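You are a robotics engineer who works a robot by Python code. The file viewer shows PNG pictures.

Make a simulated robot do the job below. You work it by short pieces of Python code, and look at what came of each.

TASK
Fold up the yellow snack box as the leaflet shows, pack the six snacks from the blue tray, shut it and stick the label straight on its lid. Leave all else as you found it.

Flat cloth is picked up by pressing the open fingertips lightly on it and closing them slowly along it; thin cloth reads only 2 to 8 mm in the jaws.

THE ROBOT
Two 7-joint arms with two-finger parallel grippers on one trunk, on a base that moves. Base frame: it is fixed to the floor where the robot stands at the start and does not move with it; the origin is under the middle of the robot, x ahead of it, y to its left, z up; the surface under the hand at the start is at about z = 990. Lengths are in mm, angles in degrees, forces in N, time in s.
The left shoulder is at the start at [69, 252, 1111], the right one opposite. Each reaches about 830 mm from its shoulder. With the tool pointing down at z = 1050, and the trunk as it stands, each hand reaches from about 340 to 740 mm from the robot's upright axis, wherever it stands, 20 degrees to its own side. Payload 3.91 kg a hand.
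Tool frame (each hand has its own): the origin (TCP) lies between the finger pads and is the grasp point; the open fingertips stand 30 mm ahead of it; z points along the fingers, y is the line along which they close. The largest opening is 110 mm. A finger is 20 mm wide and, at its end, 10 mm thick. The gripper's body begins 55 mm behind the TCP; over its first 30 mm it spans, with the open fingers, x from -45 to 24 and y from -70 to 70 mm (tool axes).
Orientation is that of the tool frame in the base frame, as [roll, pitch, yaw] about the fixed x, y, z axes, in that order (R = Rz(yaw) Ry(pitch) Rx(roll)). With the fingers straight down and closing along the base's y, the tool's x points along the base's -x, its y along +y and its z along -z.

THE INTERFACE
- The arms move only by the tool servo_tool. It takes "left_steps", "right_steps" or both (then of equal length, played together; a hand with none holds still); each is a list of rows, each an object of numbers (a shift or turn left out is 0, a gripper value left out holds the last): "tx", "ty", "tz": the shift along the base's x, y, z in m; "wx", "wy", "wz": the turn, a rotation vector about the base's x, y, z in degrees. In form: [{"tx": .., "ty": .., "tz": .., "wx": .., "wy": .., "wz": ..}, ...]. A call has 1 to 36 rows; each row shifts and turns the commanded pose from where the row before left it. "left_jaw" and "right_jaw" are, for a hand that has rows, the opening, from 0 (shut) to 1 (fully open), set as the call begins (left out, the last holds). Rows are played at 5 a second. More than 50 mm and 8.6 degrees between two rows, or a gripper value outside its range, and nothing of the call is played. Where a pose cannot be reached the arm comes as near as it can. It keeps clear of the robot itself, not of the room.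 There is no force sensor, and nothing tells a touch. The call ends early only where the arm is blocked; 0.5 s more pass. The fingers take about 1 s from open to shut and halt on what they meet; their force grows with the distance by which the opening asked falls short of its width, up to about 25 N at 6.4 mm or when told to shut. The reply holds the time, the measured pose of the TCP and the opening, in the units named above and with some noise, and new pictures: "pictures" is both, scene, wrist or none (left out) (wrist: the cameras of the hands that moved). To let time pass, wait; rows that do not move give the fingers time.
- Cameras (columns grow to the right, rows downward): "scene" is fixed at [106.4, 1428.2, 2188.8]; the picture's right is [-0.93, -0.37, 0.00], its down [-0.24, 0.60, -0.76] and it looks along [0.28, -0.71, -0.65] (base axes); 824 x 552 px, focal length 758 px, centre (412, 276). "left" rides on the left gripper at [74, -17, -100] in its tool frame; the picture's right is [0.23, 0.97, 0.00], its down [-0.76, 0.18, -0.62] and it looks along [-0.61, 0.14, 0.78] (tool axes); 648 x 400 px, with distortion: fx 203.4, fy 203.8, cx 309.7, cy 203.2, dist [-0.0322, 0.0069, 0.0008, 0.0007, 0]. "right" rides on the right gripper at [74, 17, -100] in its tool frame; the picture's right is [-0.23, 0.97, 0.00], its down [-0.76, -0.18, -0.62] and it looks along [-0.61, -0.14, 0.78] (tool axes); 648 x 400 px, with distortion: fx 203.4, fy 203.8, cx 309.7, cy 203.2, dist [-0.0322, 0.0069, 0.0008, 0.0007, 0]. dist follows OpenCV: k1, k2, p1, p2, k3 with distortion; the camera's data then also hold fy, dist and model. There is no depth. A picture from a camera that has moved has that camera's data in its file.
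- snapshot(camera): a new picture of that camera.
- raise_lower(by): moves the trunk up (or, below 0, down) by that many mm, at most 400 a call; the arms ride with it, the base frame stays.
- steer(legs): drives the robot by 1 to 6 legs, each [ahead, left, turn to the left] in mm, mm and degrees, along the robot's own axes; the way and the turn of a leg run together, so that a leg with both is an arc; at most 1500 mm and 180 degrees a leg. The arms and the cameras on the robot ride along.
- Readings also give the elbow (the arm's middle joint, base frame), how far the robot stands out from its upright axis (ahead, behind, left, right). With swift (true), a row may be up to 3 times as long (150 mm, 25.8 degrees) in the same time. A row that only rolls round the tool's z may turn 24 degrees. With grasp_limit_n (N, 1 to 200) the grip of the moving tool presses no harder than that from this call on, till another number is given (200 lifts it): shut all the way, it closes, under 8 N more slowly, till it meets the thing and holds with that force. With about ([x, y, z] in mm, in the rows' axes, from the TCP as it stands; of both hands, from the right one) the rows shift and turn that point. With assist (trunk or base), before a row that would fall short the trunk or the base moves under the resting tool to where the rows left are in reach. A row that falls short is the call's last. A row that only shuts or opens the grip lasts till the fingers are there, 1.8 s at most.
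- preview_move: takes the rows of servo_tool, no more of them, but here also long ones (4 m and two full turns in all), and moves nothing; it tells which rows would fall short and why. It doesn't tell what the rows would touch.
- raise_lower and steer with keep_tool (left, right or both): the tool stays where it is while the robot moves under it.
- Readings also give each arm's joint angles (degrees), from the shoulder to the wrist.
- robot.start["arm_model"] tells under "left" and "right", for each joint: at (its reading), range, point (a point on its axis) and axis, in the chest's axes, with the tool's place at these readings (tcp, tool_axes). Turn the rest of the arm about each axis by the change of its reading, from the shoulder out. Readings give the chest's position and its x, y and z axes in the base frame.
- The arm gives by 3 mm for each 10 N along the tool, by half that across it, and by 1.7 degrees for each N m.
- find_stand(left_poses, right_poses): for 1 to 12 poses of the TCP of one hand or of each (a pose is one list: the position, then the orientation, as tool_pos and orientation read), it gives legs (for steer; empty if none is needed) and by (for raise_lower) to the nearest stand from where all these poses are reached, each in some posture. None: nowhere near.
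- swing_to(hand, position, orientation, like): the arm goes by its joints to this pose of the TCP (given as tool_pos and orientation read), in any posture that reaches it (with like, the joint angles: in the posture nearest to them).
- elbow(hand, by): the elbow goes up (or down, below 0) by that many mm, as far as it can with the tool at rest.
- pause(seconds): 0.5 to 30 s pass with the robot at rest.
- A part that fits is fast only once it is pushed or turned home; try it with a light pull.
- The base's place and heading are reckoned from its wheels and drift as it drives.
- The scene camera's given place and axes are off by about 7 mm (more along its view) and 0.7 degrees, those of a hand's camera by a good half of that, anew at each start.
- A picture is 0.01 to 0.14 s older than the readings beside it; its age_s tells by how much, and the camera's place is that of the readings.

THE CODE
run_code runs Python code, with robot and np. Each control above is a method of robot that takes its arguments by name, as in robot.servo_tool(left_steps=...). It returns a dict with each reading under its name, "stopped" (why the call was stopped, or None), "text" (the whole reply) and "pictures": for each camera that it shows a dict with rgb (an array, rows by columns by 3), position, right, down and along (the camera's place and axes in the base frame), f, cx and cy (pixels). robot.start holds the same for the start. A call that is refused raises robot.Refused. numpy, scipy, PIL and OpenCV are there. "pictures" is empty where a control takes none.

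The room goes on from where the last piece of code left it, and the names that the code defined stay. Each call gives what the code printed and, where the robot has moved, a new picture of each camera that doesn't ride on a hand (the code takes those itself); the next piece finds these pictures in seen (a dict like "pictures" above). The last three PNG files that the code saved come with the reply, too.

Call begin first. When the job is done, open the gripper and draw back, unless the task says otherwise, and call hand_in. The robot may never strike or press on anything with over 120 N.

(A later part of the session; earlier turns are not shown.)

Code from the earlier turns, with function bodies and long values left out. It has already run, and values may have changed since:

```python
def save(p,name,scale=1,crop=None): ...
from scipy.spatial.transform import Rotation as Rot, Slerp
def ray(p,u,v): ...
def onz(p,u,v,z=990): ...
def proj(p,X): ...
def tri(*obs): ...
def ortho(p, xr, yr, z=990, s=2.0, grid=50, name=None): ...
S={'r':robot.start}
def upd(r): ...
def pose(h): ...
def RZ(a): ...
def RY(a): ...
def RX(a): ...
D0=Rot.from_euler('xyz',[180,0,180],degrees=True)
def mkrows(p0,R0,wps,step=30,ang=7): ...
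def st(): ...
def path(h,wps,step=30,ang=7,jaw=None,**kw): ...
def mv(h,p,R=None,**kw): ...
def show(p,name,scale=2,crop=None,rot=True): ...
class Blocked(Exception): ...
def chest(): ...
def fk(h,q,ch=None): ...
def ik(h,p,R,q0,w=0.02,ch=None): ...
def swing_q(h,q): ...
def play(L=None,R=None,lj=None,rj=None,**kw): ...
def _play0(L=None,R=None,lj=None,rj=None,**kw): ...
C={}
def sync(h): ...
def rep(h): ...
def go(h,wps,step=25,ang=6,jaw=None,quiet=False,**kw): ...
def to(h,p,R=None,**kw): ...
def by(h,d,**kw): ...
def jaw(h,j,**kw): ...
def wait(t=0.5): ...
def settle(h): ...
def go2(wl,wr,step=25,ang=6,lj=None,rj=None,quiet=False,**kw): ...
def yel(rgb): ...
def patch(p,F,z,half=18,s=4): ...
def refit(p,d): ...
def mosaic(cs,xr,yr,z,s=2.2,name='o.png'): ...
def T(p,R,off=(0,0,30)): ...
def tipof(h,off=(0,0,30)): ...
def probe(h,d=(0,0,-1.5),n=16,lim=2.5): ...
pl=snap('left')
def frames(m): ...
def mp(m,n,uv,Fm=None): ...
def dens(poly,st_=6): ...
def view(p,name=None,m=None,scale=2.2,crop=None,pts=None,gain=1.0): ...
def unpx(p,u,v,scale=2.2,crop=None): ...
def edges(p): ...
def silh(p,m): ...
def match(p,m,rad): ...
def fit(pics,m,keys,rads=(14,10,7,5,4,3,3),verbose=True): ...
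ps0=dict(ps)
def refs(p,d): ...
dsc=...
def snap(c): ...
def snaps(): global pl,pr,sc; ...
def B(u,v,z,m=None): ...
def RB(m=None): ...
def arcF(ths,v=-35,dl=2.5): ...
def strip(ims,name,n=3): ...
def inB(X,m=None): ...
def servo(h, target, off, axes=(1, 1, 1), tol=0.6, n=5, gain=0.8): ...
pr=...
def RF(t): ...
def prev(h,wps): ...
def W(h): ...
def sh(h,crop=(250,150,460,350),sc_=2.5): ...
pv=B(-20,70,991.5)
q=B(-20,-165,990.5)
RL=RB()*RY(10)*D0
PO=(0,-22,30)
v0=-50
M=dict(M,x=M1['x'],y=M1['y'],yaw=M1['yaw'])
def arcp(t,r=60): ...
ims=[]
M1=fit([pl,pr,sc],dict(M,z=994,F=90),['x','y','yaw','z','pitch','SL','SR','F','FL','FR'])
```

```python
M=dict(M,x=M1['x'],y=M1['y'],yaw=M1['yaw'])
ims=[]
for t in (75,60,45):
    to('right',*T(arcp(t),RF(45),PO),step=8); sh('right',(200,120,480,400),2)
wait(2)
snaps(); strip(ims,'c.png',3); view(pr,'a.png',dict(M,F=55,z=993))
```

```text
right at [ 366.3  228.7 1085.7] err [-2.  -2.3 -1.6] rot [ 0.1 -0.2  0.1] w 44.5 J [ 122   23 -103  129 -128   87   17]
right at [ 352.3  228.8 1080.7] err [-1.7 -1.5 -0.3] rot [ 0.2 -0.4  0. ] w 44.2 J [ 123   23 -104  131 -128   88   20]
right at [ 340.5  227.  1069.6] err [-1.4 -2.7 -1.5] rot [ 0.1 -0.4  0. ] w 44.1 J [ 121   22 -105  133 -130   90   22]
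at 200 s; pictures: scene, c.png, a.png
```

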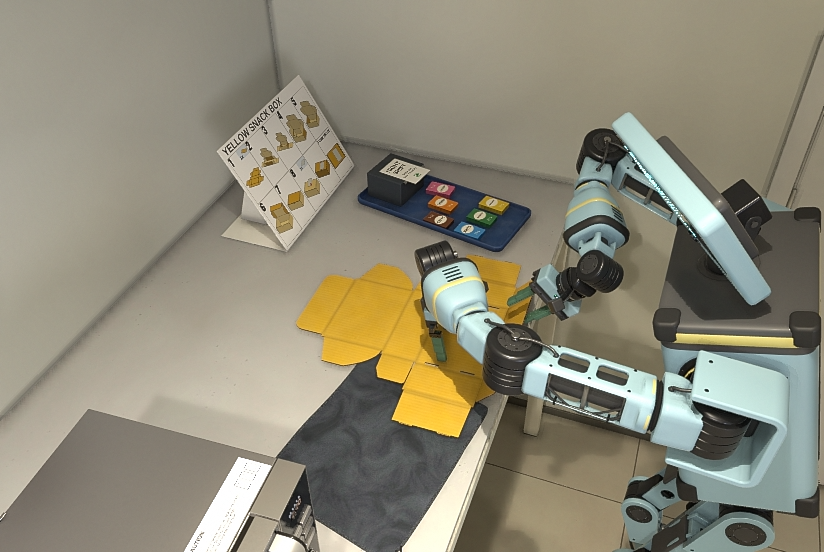

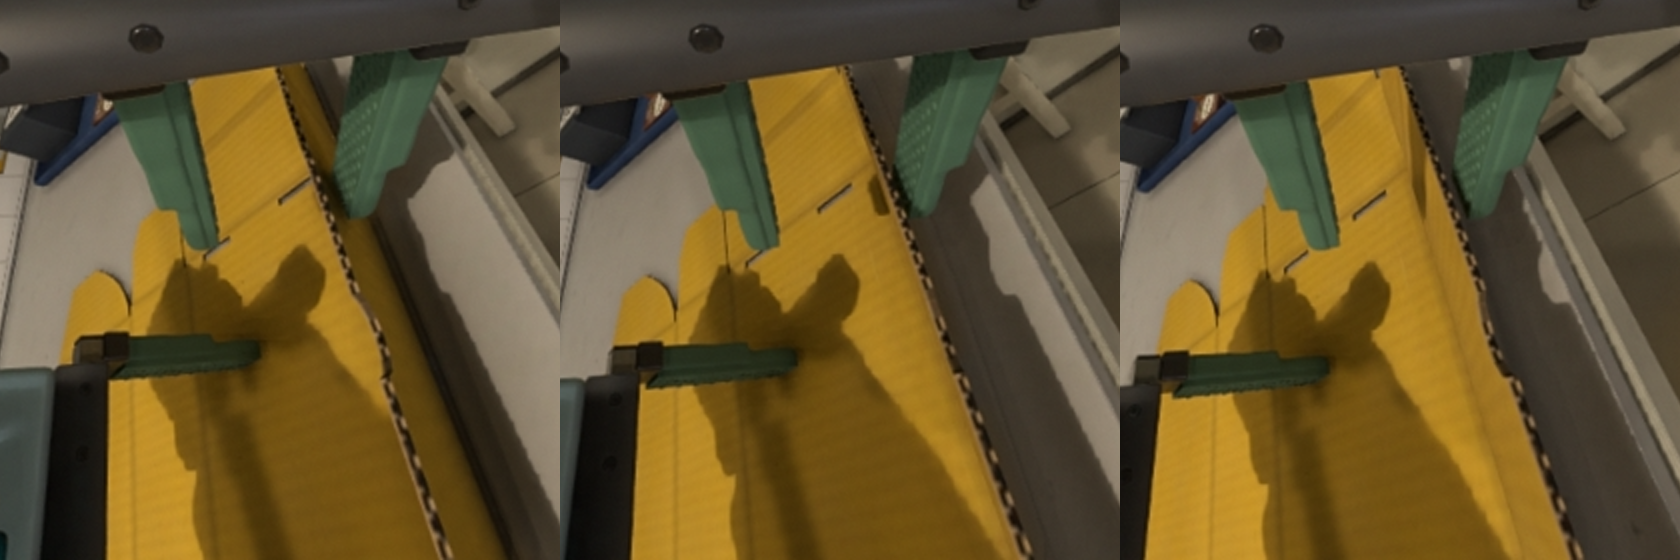

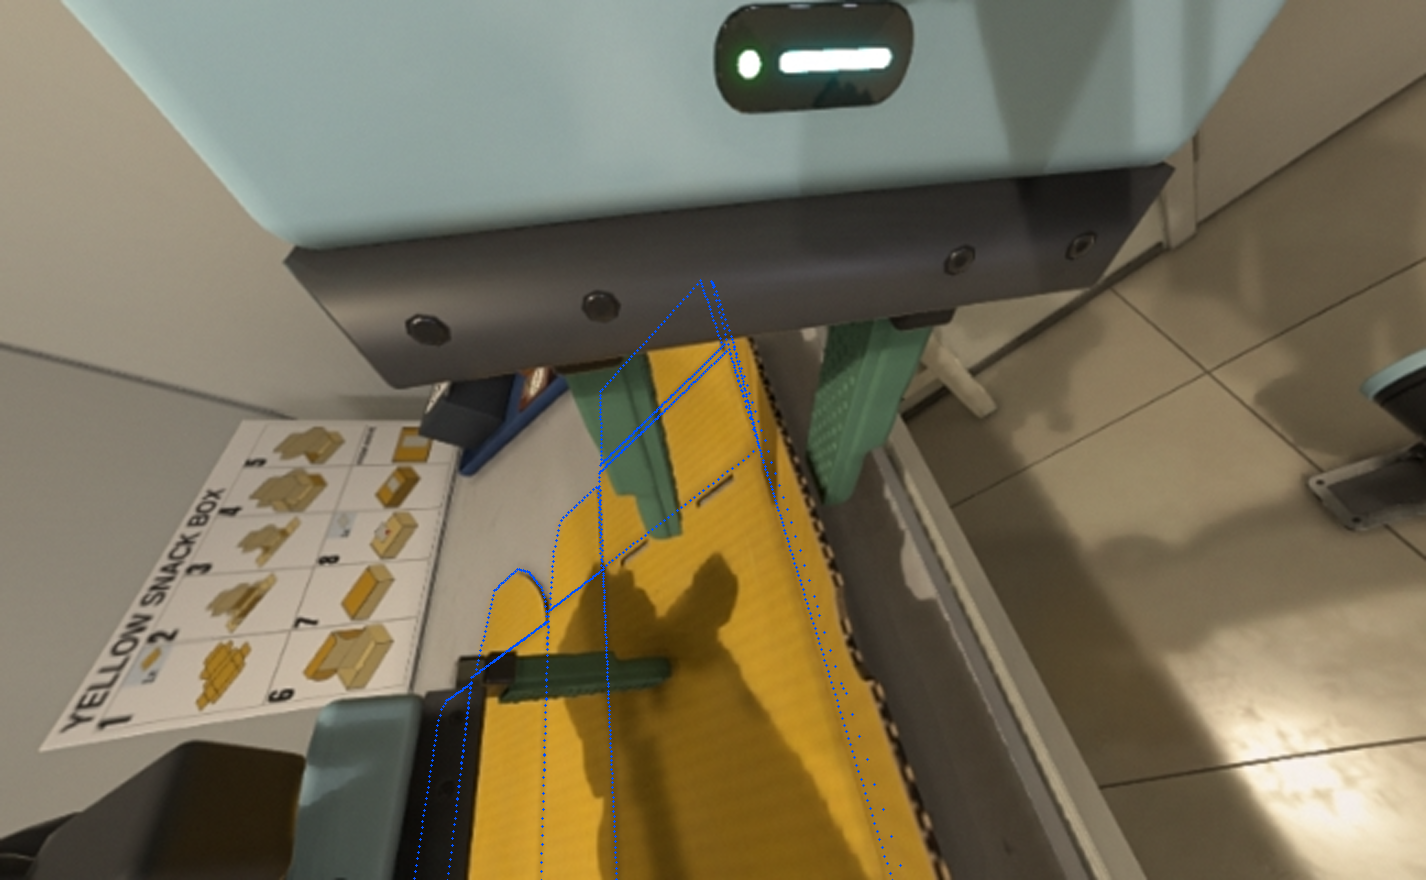

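```python
ims=[]
def angF(p,t0):
    return fit([p],dict(M,z=993,F=t0),['F'],rads=(12,8,5,3))['F']
to('right',*T(arcp(35),RF(45),PO),step=8); p=sh('right',(200,120,480,400),2); angF(p,45)
go('right',[T(arcp(t),RF(45),PO) for t in (45,55,65,75,82,90,100,110,120,130)],step=8); rep('left')
p=snap('right'); view(p,'a.png',dict(M,F=130,z=993))
go('right',[T(arcp(t),RF(45),PO) for t in (120,110,100,90,80,70,60)],step=10)
wait(1); p=snap('right'); view(p,'b.png',dict(M,F=80,z=993)); strip(ims,'c.png',1)
```

```text
right at [ 333.6  227.1 1062.1] err [-1.7 -2.3 -0.9] rot [ 0.1 -0.4  0. ] w 44.1 J [ 121   22 -106  134 -131   90   24]
{'x': 463.4, 'y': 285.7, 'yaw': 2.8, 'z': 993, 'F': 49.4} res 0.76 {'F': 43, 'tuck': 3, 'BR': 38, 'SR': 4, 'PR': 3, 'IR': 10, 'WR': 59}
right at [ 421.1  233.2 1076.8] err [-1.6 -0.4  0.1] rot [ 0.1 -0.3  0.1] w 44.2 J [ 120   23 -105  118 -130   80   10]
left at [ 487.   314.8 1023.3] err [ 0.6 -0.4  3.8] rot [ 0.  -0.6  0.3] w 109.4 J [ 108    5  -95   54  -78   93 -128]
right at [ 353.4  229.7 1079.8] err [-0.6 -0.6 -1.2] rot [ 0.  -0.4  0.1] w 43.9 J [ 123   22 -104  131 -128   88   20]
at 209 s; pictures: scene, a.png, b.png, c.png
```

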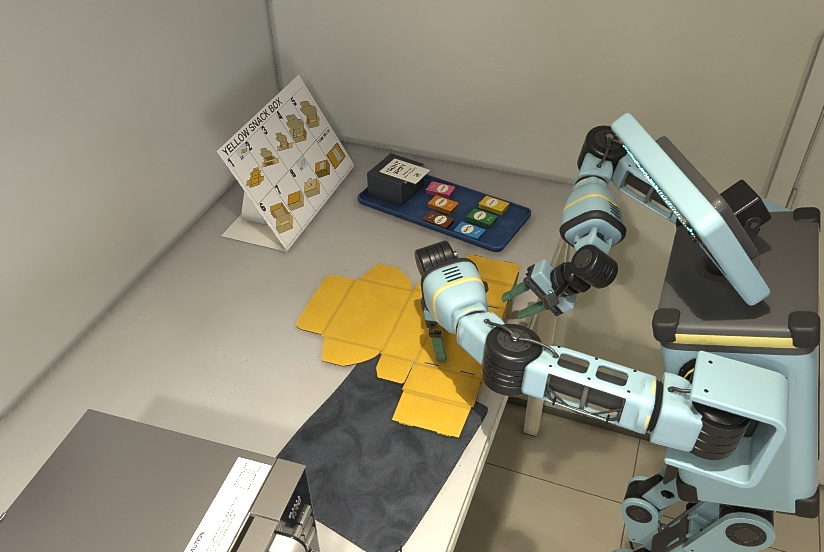

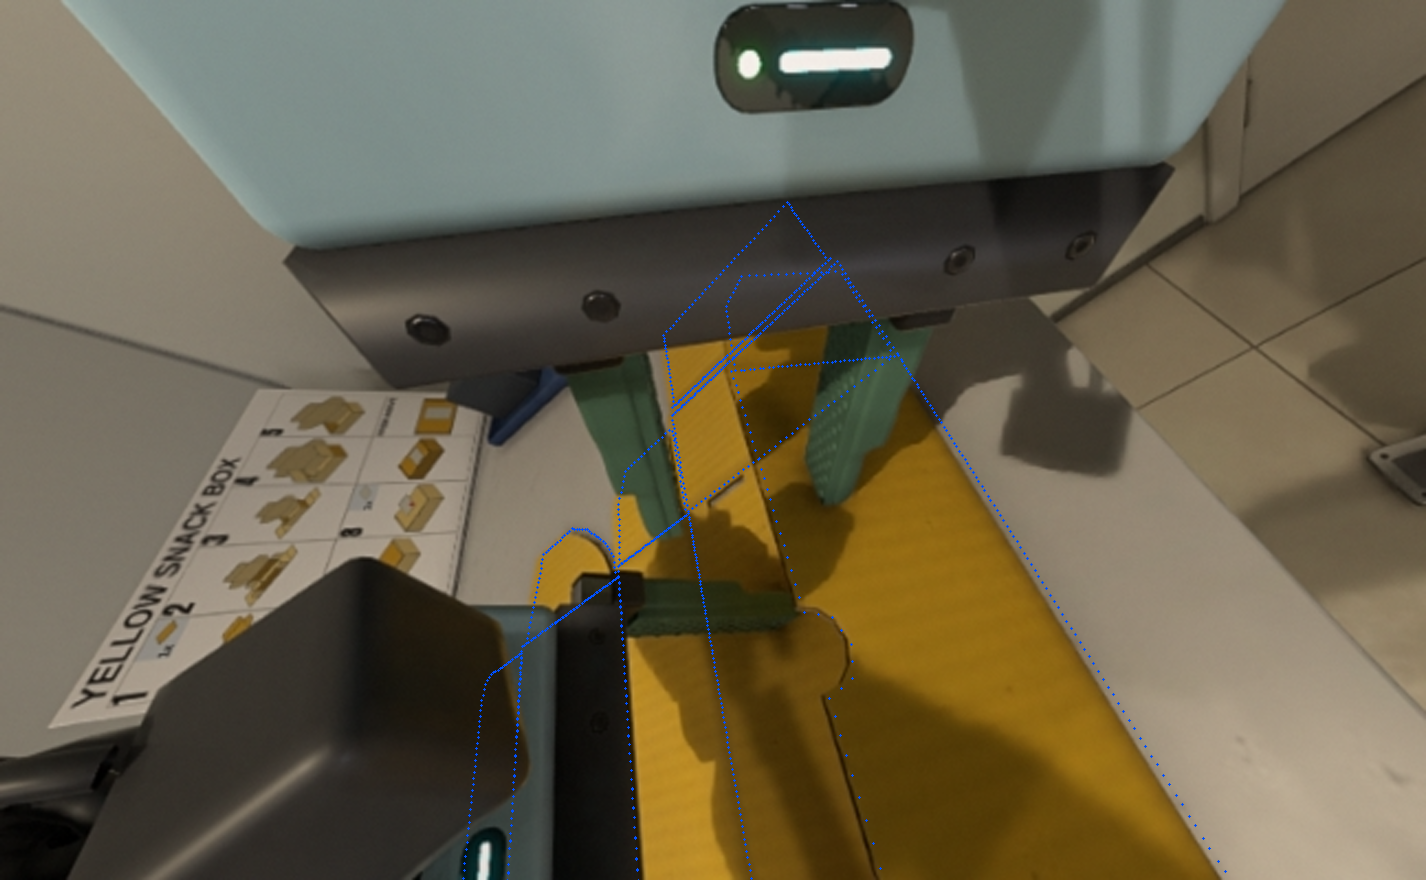

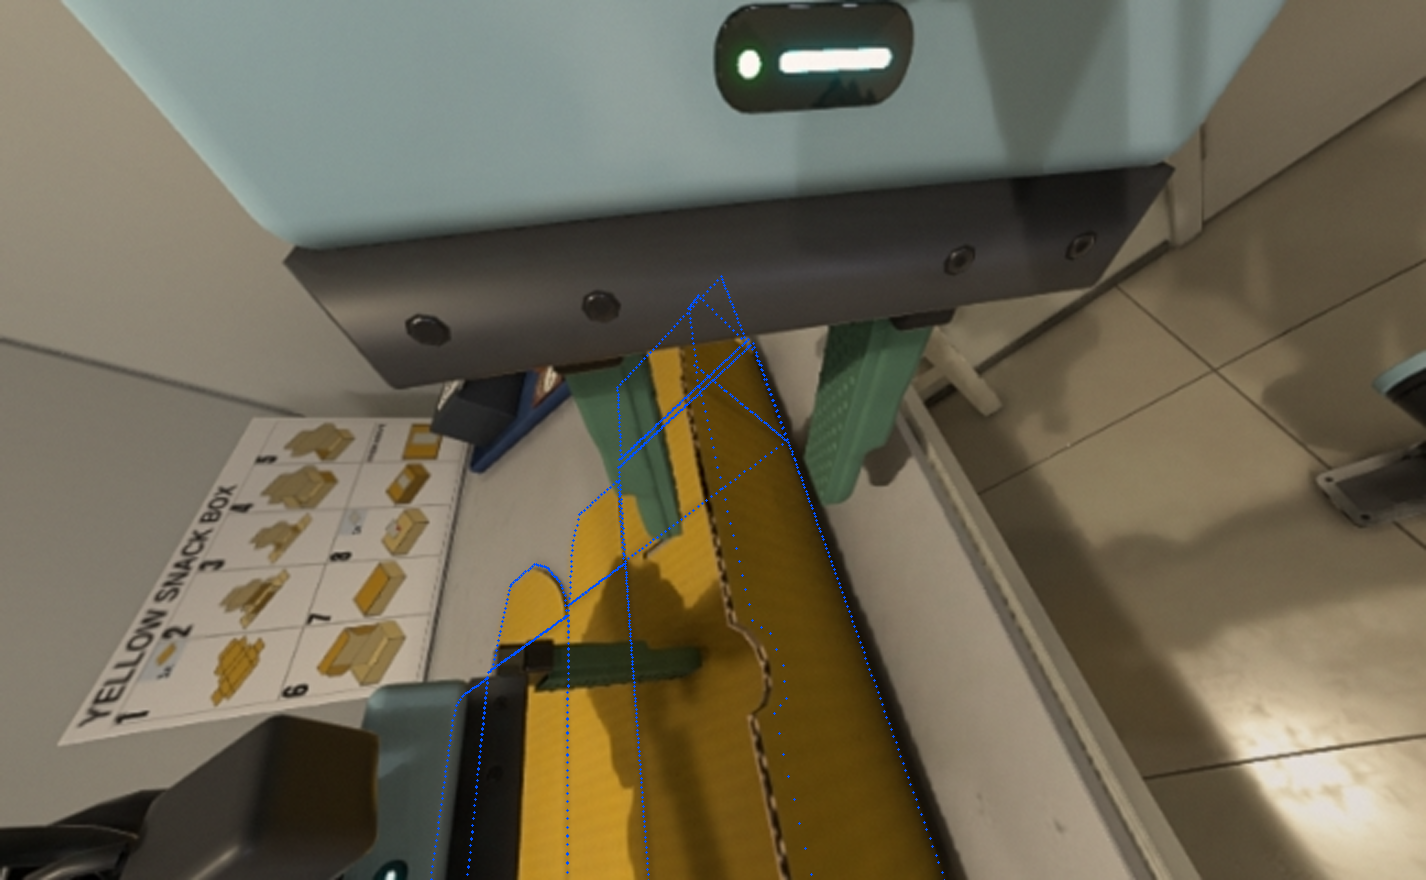

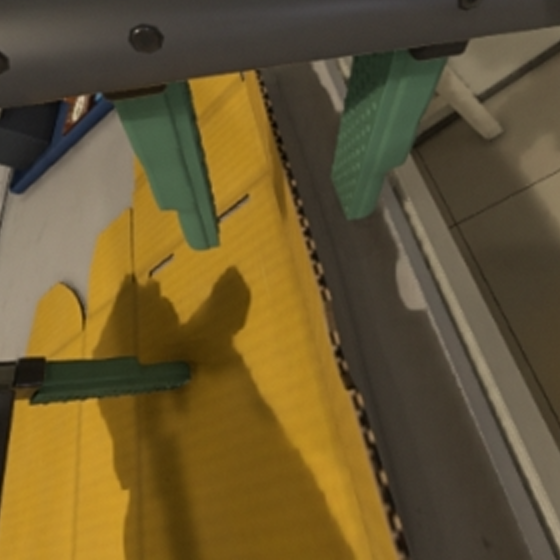

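```python
M['F']=86; M['z']=993
by('right',[0,0,45])
by('left',[0,0,100]); to('left',[540,480,1170],D0)
to('right',*T(B(-80,-26,1100),RF(4)))
snaps(); M1=fit([pl,pr,sc],M,['x','y','yaw','z','F']); view(pl,'a.png',M1); view(pr,'b.png',M1)
```

```text
right at [ 353.   228.1 1125. ] err [-1.  -2.2 -1. ] rot [ 0.  -0.4  0.1] w 43.9 J [ 127   24  -99  131 -121   89   16]
left at [ 486.9  317.2 1120.2] err [0.5 2.  0.7] rot [ 0.  -0.1  0.1] w 109.4 J [ 117    4  -92   52  -73  101 -128]
left at [ 541.9  483.1 1170.3] err [1.9 3.1 0.3] rot [-0.2 -0.3 -0. ] w 109.4 J [ 122   22  -92   55  -81  100 -146]
right at [ 382.2  254.  1129.4] err [-0.5 -1.7 -0.5] rot [0.1 0.  0.2] w 43.9 J [122  17 -91  95 -79  91 -15]
{'x': 464.3, 'y': 286.6, 'yaw': 3.2, 'z': 993.4, 'F': 84.2} res 0.70 {'B': 1, 'lid': 12, 'BL': 77, 'SL': 25, 'PL': 6, 'IL': 153, 'WL': 127, 'BR': 75, 'WR': 153, 'F': 87, 'tuck': 115, 'FR': 42, 'SR': 31, 'PR': 3, 'IR': 41, 'base': 23, 'FL': 16}
at 216 s; pictures: scene, a.png, b.png
```

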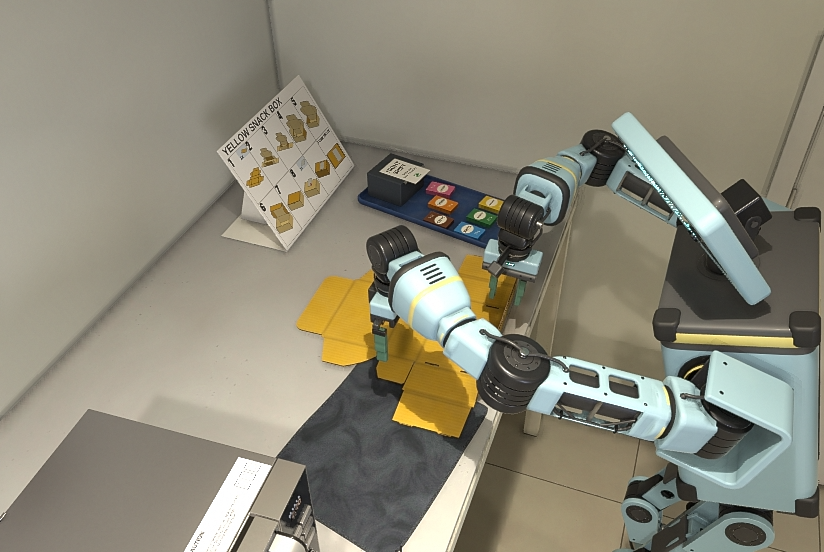

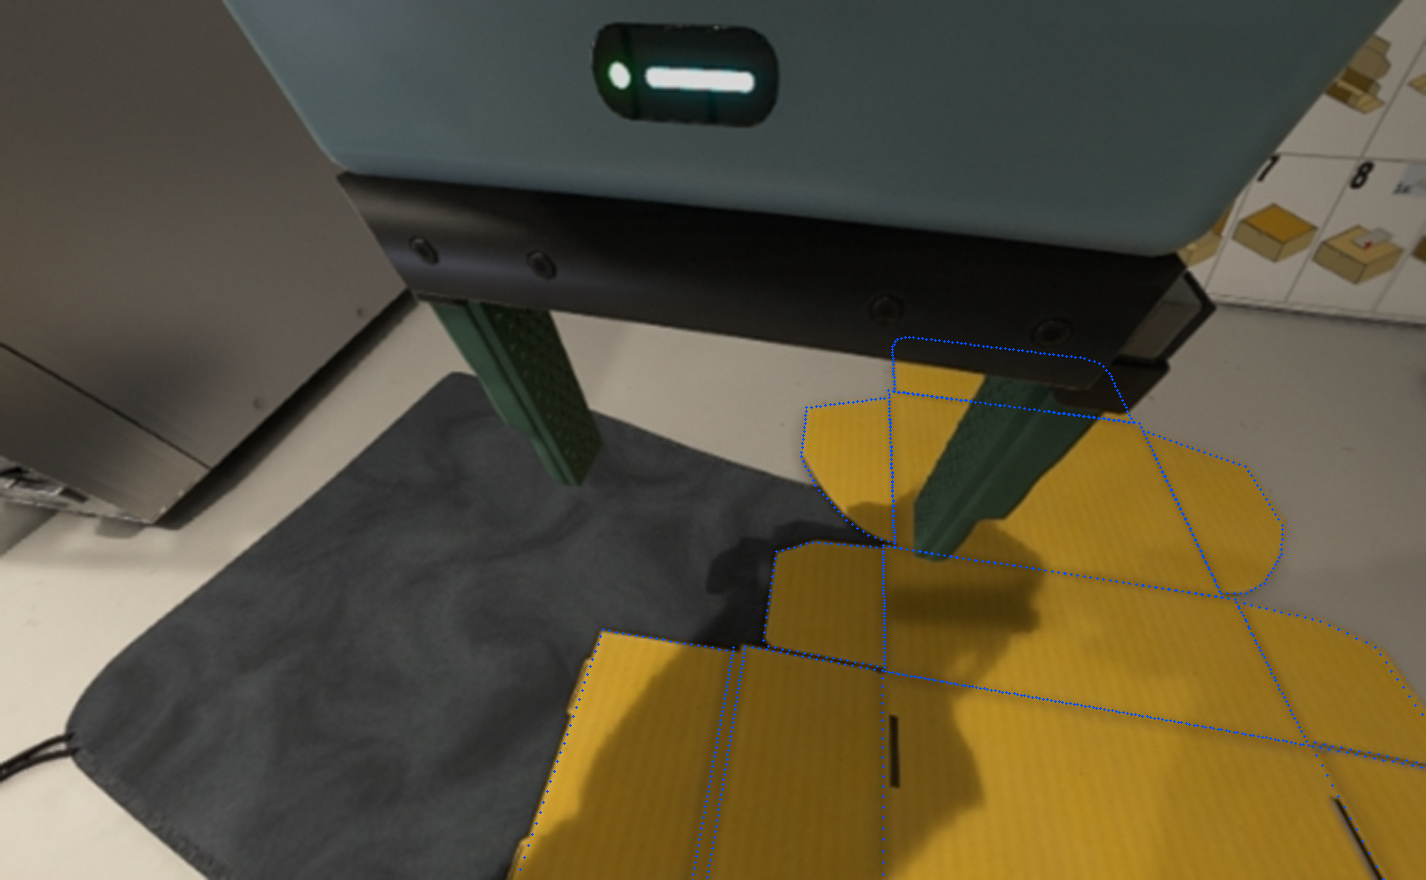

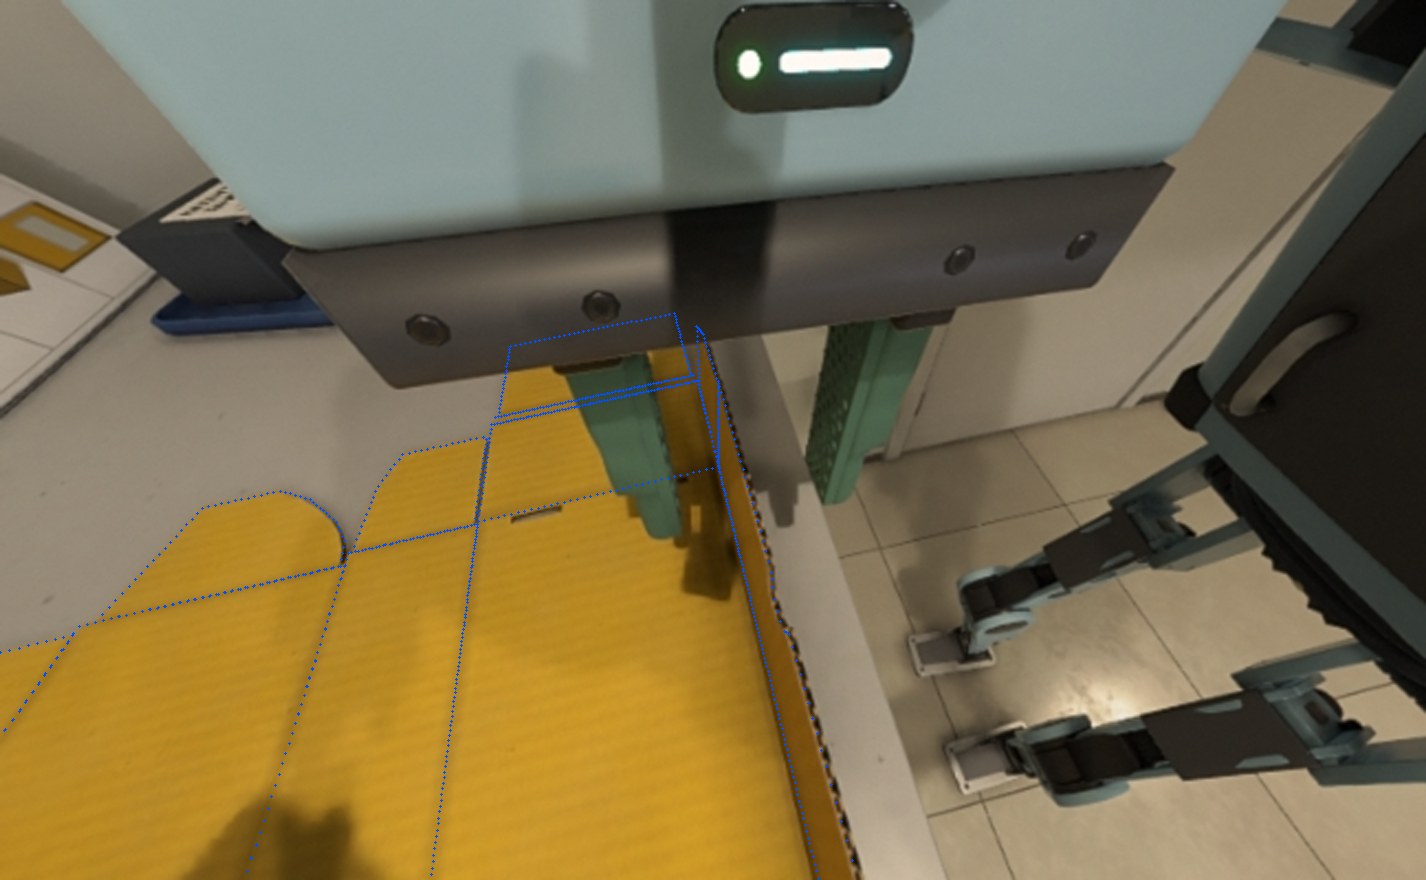

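```python
M=dict(M1)
r=upd(robot.steer(legs=[[115,0,0]],keep_tool='right')); print(r['stopped']); wait(1); sync('left'); sync('right'); st()
snaps(); M=fit([pl,pr],M,['x','y','yaw','F'])
g=mp(M,'F',(-75-42,-26)); print(g)
Rg=RF(90-M['F'])
to('right',*T(g+[0,0,50],Rg)); servo('right',g+[0,0,50],(0,0,30),tol=1)
to('right',*T(g,Rg),step=12); jaw('right',0); rep('right')
```

```text
None
left [653.3, 484.1, 1170.1] [-179.9, 0.3, -180.0] w 109.4 J [122.1, 22.0, -91.8, 55.6, -80.7, 100.7, -145.3] E [388.8, 630.0, 1296.4]
right [380.7, 257.2, 1128.8] [176.0, -0.1, 92.8] w 43.9 J [125.0, 19.4, -88.3, 117.9, -75.7, 89.1, 5.5] E [383.3, -51.9, 1313.1]
chest [57.5, 282.4, 1222.3] base [40.9, 281.1, -0.3] t 220.0
{'x': 462.3, 'y': 288.6, 'yaw': 2.6, 'z': 993.4, 'F': 84.3} res 0.83 {'B': 5, 'lid': 11, 'tuck': 82, 'BL': 37, 'WL': 69, 'BR': 48, 'WR': 137, 'F': 61, 'FR': 1, 'SR': 4, 'PR': 3, 'IR': 3}
[ 384.4  259.  1035.2]
right at [ 381.2  258.9 1116. ] err [-0.2  0.1  0.9] rot [ 0.1 -0.   0.2] w 43.9 J [124  19 -90 119 -79  88   7]
servo left [ 0.2 -0.1 -0.9]
right at [ 381.5  257.8 1065.7] err [ 0.1 -1.   0.6] rot [ 0.1 -0.   0.2] w 43.9 J [120  19 -94 121 -86  85   9]
right at [ 381.4  257.9 1065.3] err [-0.  -0.9  0.2] rot [ 0.2 -0.1  0.3] w 2.7 J [120  19 -94 121 -86  85   9]
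at 223 s; pictures: scene
```

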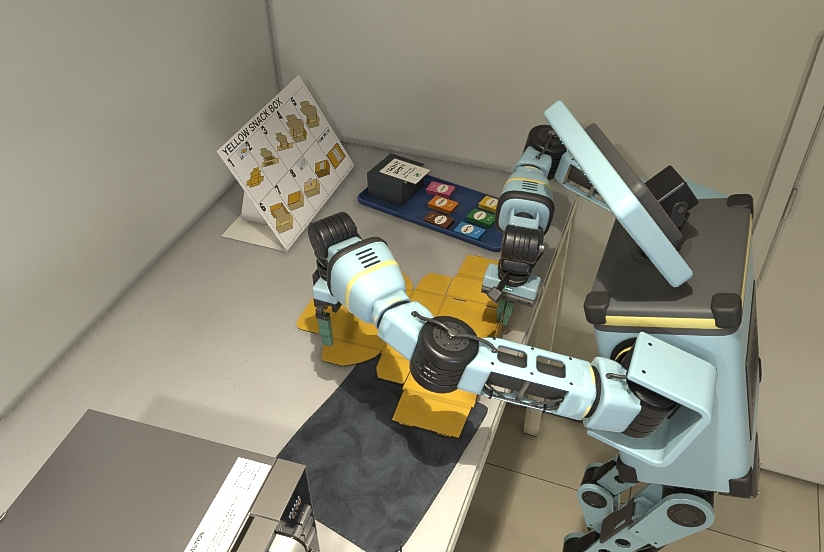

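```python
def chk(h,wps,q=None,pr_=True):
    q=np.array(q if q is not None else S['r'][h+'_joint angles']); p0,R0=C[h]
    for p,R in wps:
        sl=Slerp([0,1],Rot.concatenate([R0,R]))
        for t in (0.25,0.5,0.75,1): q,e=ik(h,p0+(p-p0)*t,sl(t),q)
        p0,R0=p,R
        pts=fk(h,q)[2]
        if pr_: print(np.round(q).astype(int),'err %.1f'%e,'elbow',pts[3].round(),'wrist',pts[5].round())
    return q
for roll in (0,90):
    Rrod=RB()*RX(-75)*RZ(-roll)*D0; print(roll,Rrod.as_matrix().T.round(2))
    chk('left',[T(B(235,200,1060),Rrod),T(B(235,110,1060),Rrod),T(B(75,110,1160),Rrod),T(B(-62,110,1077),Rrod)])
hp=B(-75,0,993); p0,R0=C['right']; GR0=(p0.copy(),R0)
def tilt(a,dz=0):
    Q=RB()*RY(-a)*RB().inv(); return (hp+Q.apply(GR0[0]-hp)+[0,0,dz],Q*GR0[1])
chk('right',[tilt(15,5),tilt(30,5),tilt(35,20)])
go('right',[tilt(0,3),tilt(10,5),tilt(25,8)],ang=3)
snaps(); M1=fit([pl,pr,sc],dict(M,pitch=-15,F=75,z=1020,x=M['x']-2),['x','y','yaw','z','pitch','roll','F','B','SL','SR'],rads=(20,14,10,7,5,4,3)); view(sc,'a.png',M1,3,(200,200,600,552)); view(pl,'b.png',M1)
```

```text
0 [[-1.  -0.1 -0. ]
 [-0.   0.3 -1. ]
 [ 0.  -1.  -0.3]]
[  79   19   -6   37  -89  100 -172] err 5.9 elbow [ 371.  641. 1097.] wrist [ 671.  710. 1119.]
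[  77   12   -8   42  -91   94 -168] err 0.0 elbow [ 377.  597. 1081.] wrist [ 682.  621. 1117.]
[  58   17   -1  102  -85   95 -128] err 0.0 elbow [308. 632. 995.] wrist [ 522.  614. 1217.]
[  29   18    6  130  -84   93 -128] err 0.0 elbow [172. 638. 913.] wrist [ 386.  608. 1134.]
90 [[-0.   0.3 -1. ]
 [ 1.   0.1 -0. ]
 [ 0.  -1.  -0.3]]
[ 110   25 -147   30 -143  -88 -112] err 0.1 elbow [ 388.  658. 1208.] wrist [ 678.  711. 1117.]
[ 114   21 -145   42 -142  -75 -114] err 0.0 elbow [ 397.  634. 1232.] wrist [ 682.  621. 1117.]
[ 147   45 -147  102 -150  -49 -116] err 0.0 elbow [ 286.  756. 1355.] wrist [ 523.  614. 1217.]
[ 141   64 -147  130 -162  -29 -123] err 0.0 elbow [ 227.  825. 1285.] wrist [ 386.  608. 1134.]
[ 123   16  -97  132 -100   86   24] err 0.0 elbow [ 392.  -32. 1302.] wrist [ 296.  255. 1244.]
[ 124    9 -102  140 -114   94   40] err 0.0 elbow [ 395.    7. 1309.] wrist [ 236.  252. 1211.]
[ 126    6 -102  143 -116   97   44] err 0.0 elbow [ 393.   21. 1320.] wrist [ 218.  251. 1212.]
right at [ 350.2  256.  1064.5] err [-1.5 -1.5  1.2] rot [ 0.4 -0.1  0.1] w 2.4 J [ 125   12 -100  139 -109   90   35]
{'x': 463.6, 'y': 288.4, 'yaw': 2.6, 'z': 998.7, 'F': 57.9, 'pitch': 1.9, 'roll': -1.1, 'B': 34.5, 'SL': 2.2, 'SR': 0.4} res 0.43 {'BL': 34, 'WL': 41, 'F': 39, 'B': 1, 'lid': 4, 'tuck': 1, 'BR': 7, 'SR': 7, 'PR': 5, 'WR': 11, 'FL': 13, 'SL': 5, 'PL': 3, 'IL': 72, 'IR': 96}
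at 226 s; pictures: scene, a.png, b.png
```

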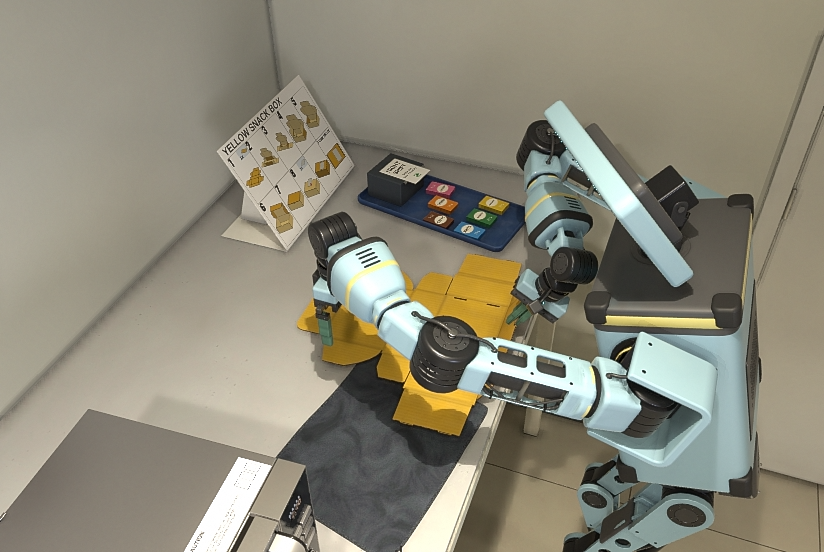

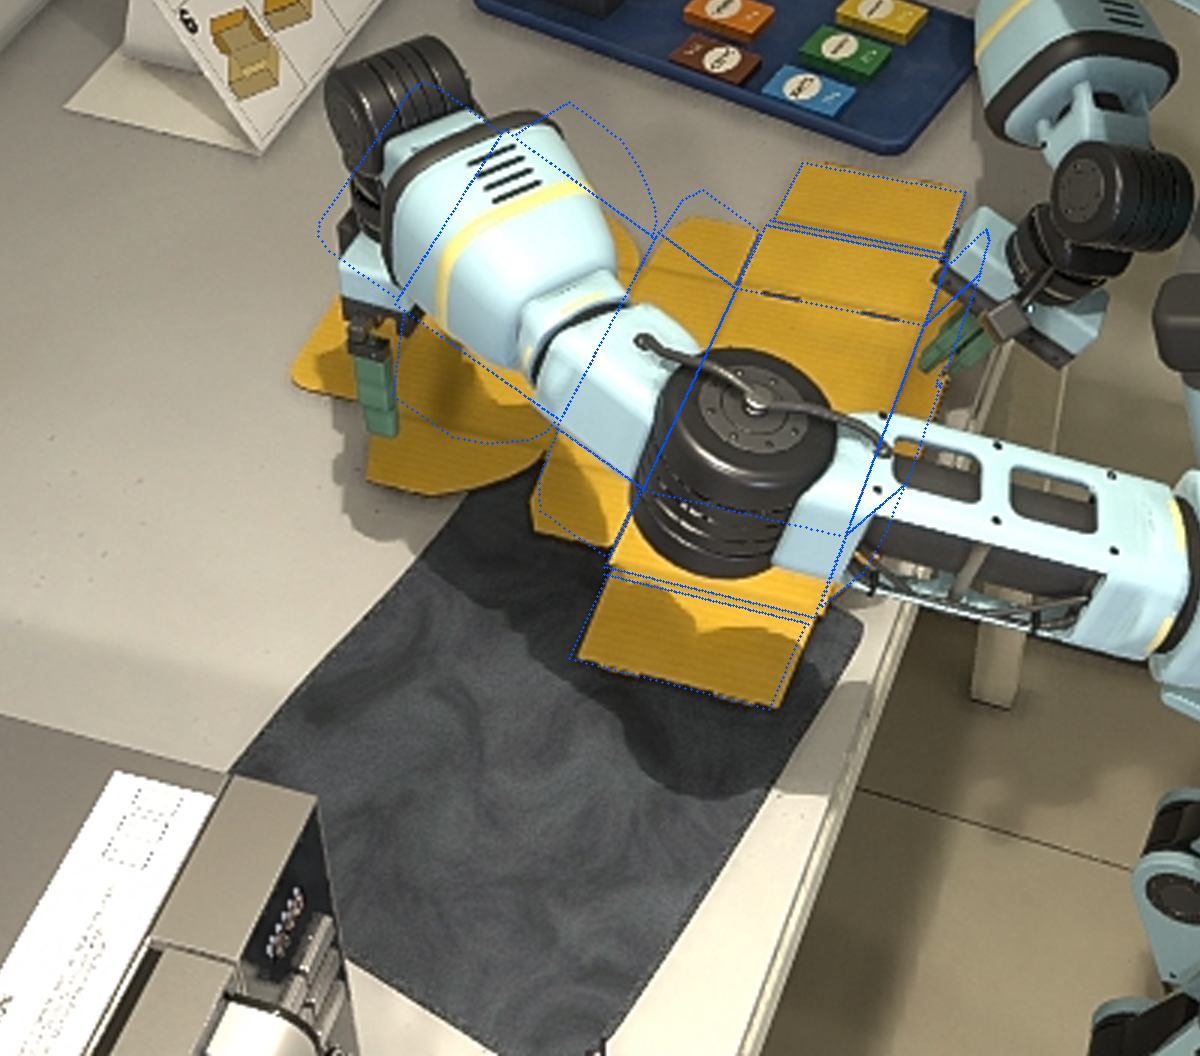

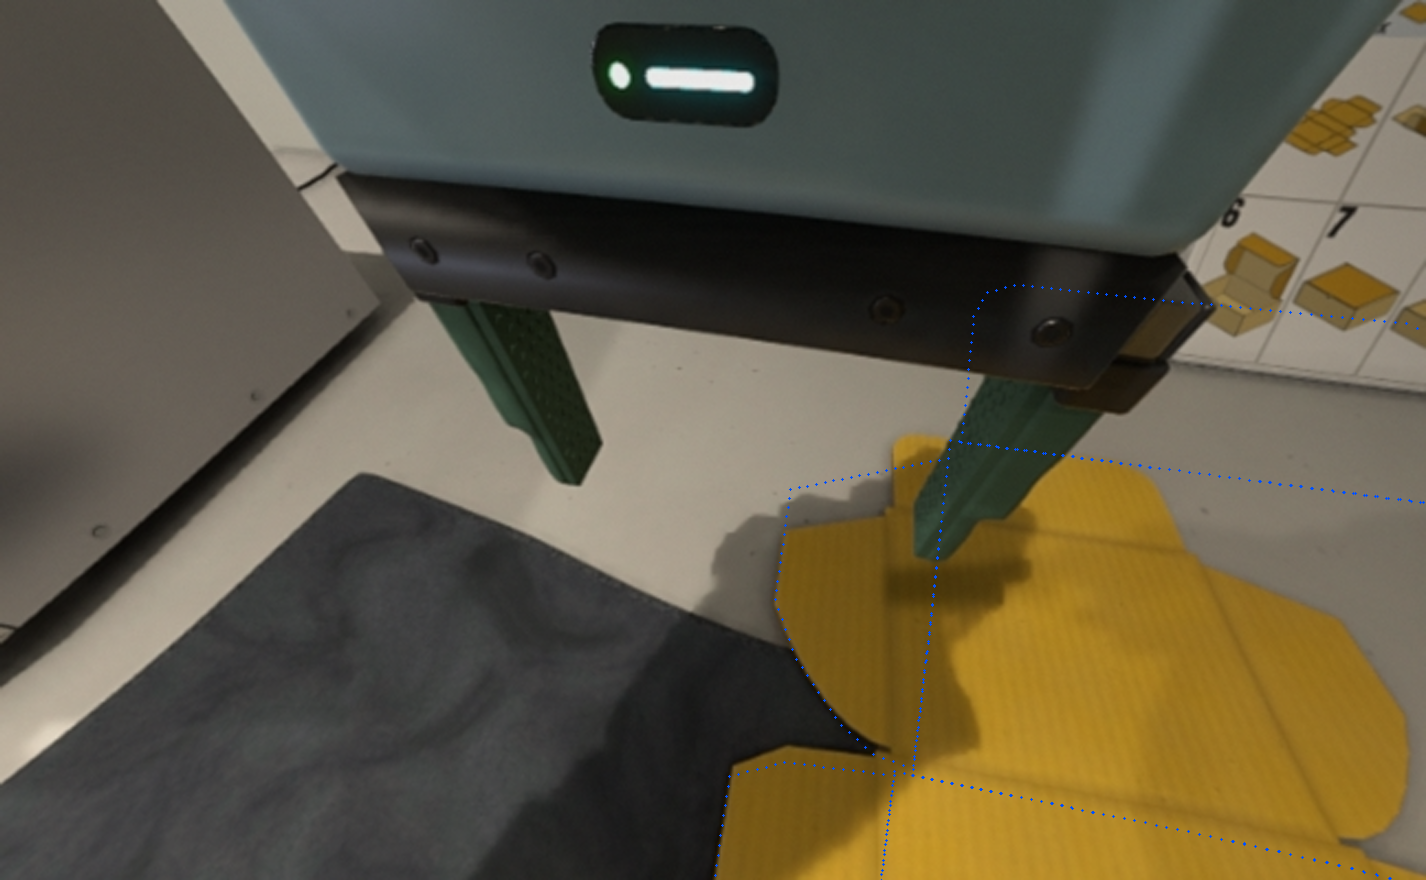

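```python
to('left',[600,600,1180],D0,jaw=0)
go('left',[([600,600,1180],RZ(a)*D0) for a in (90,180,270)],ang=8)
Rrod=RB()*RX(-75)*RZ(-90)*D0
w=[T(B(200,230,1110),Rrod),T(B(235,200,1060),Rrod),T(B(235,110,1060),Rrod),T(B(75,110,1160),Rrod),T(B(-62,110,1077),Rrod)]
chk('left',w); prev('left',w)
```

```text
left at [ 600.1  600.2 1179.5] err [ 0.1  0.2 -0.5] rot [-0.1 -0.3 -0. ] w 0.0 J [ 124   42  -90   74  -81  104 -147]
left at [ 599.8  600.4 1179.9] err [-0.2  0.4 -0.1] rot [ 0.  -0.1  0.3] w 0.0 J [ 132   41 -106   74  -72   96  121]
[ 96  44 -79  51 -23  81  91] err 0.0 elbow [ 334.  745. 1178.] wrist [ 642.  740. 1167.]
[ 94  30 -79  28 -24  87  83] err 0.0 elbow [ 375.  674. 1159.] wrist [ 678.  711. 1117.]
[ 94  28 -80  41 -25  73  88] err 0.0 elbow [ 379.  663. 1154.] wrist [ 682.  621. 1117.]
[100  58 -81 101 -27  48 110] err 0.0 elbow [ 278.  801. 1198.] wrist [ 523.  614. 1217.]
[ 87  74 -85 129 -30  31 101] err 0.0 elbow [ 194.  846. 1180.] wrist [ 386.  608. 1134.]
every row is in reach
at 235 s; pictures: scene
```

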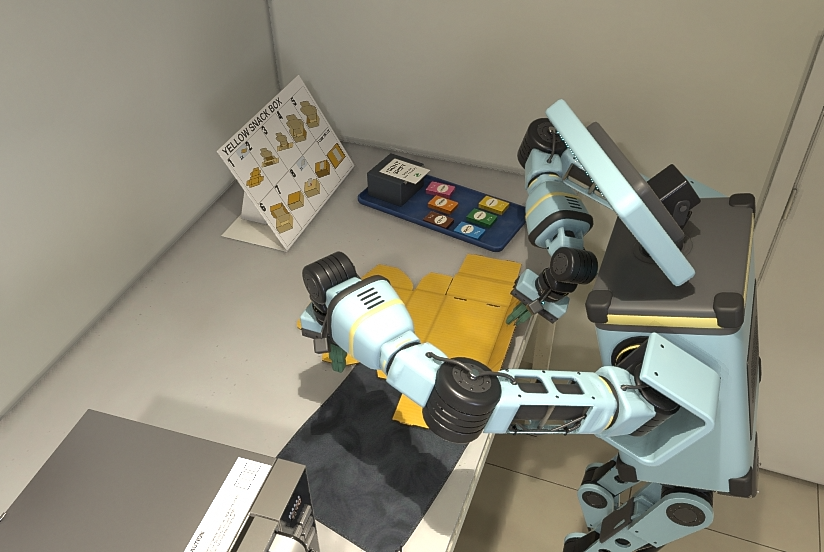

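```python
to('left',*T(B(215,225,1100),Rrod))
by('right',[10,0,120],step=12)
snaps(); view(sc,'a.png',None,3,(200,200,600,552)); view(pl,'b.png'); view(pr,'c.png')
```

```text
left at [ 663.6  552.  1107.8] err [-1.9 -0.   0. ] rot [0.1 0.  0.2] w 0.0 J [ 97  41 -80  45 -23  82  90]
right at [ 359.7  256.1 1184.3] err [-2.  -1.4  1. ] rot [-0.2 -0.   0.1] w 2.4 J [136  17 -85 131 -89  94  22]
at 241 s; pictures: scene, a.png, b.png, c.png
```

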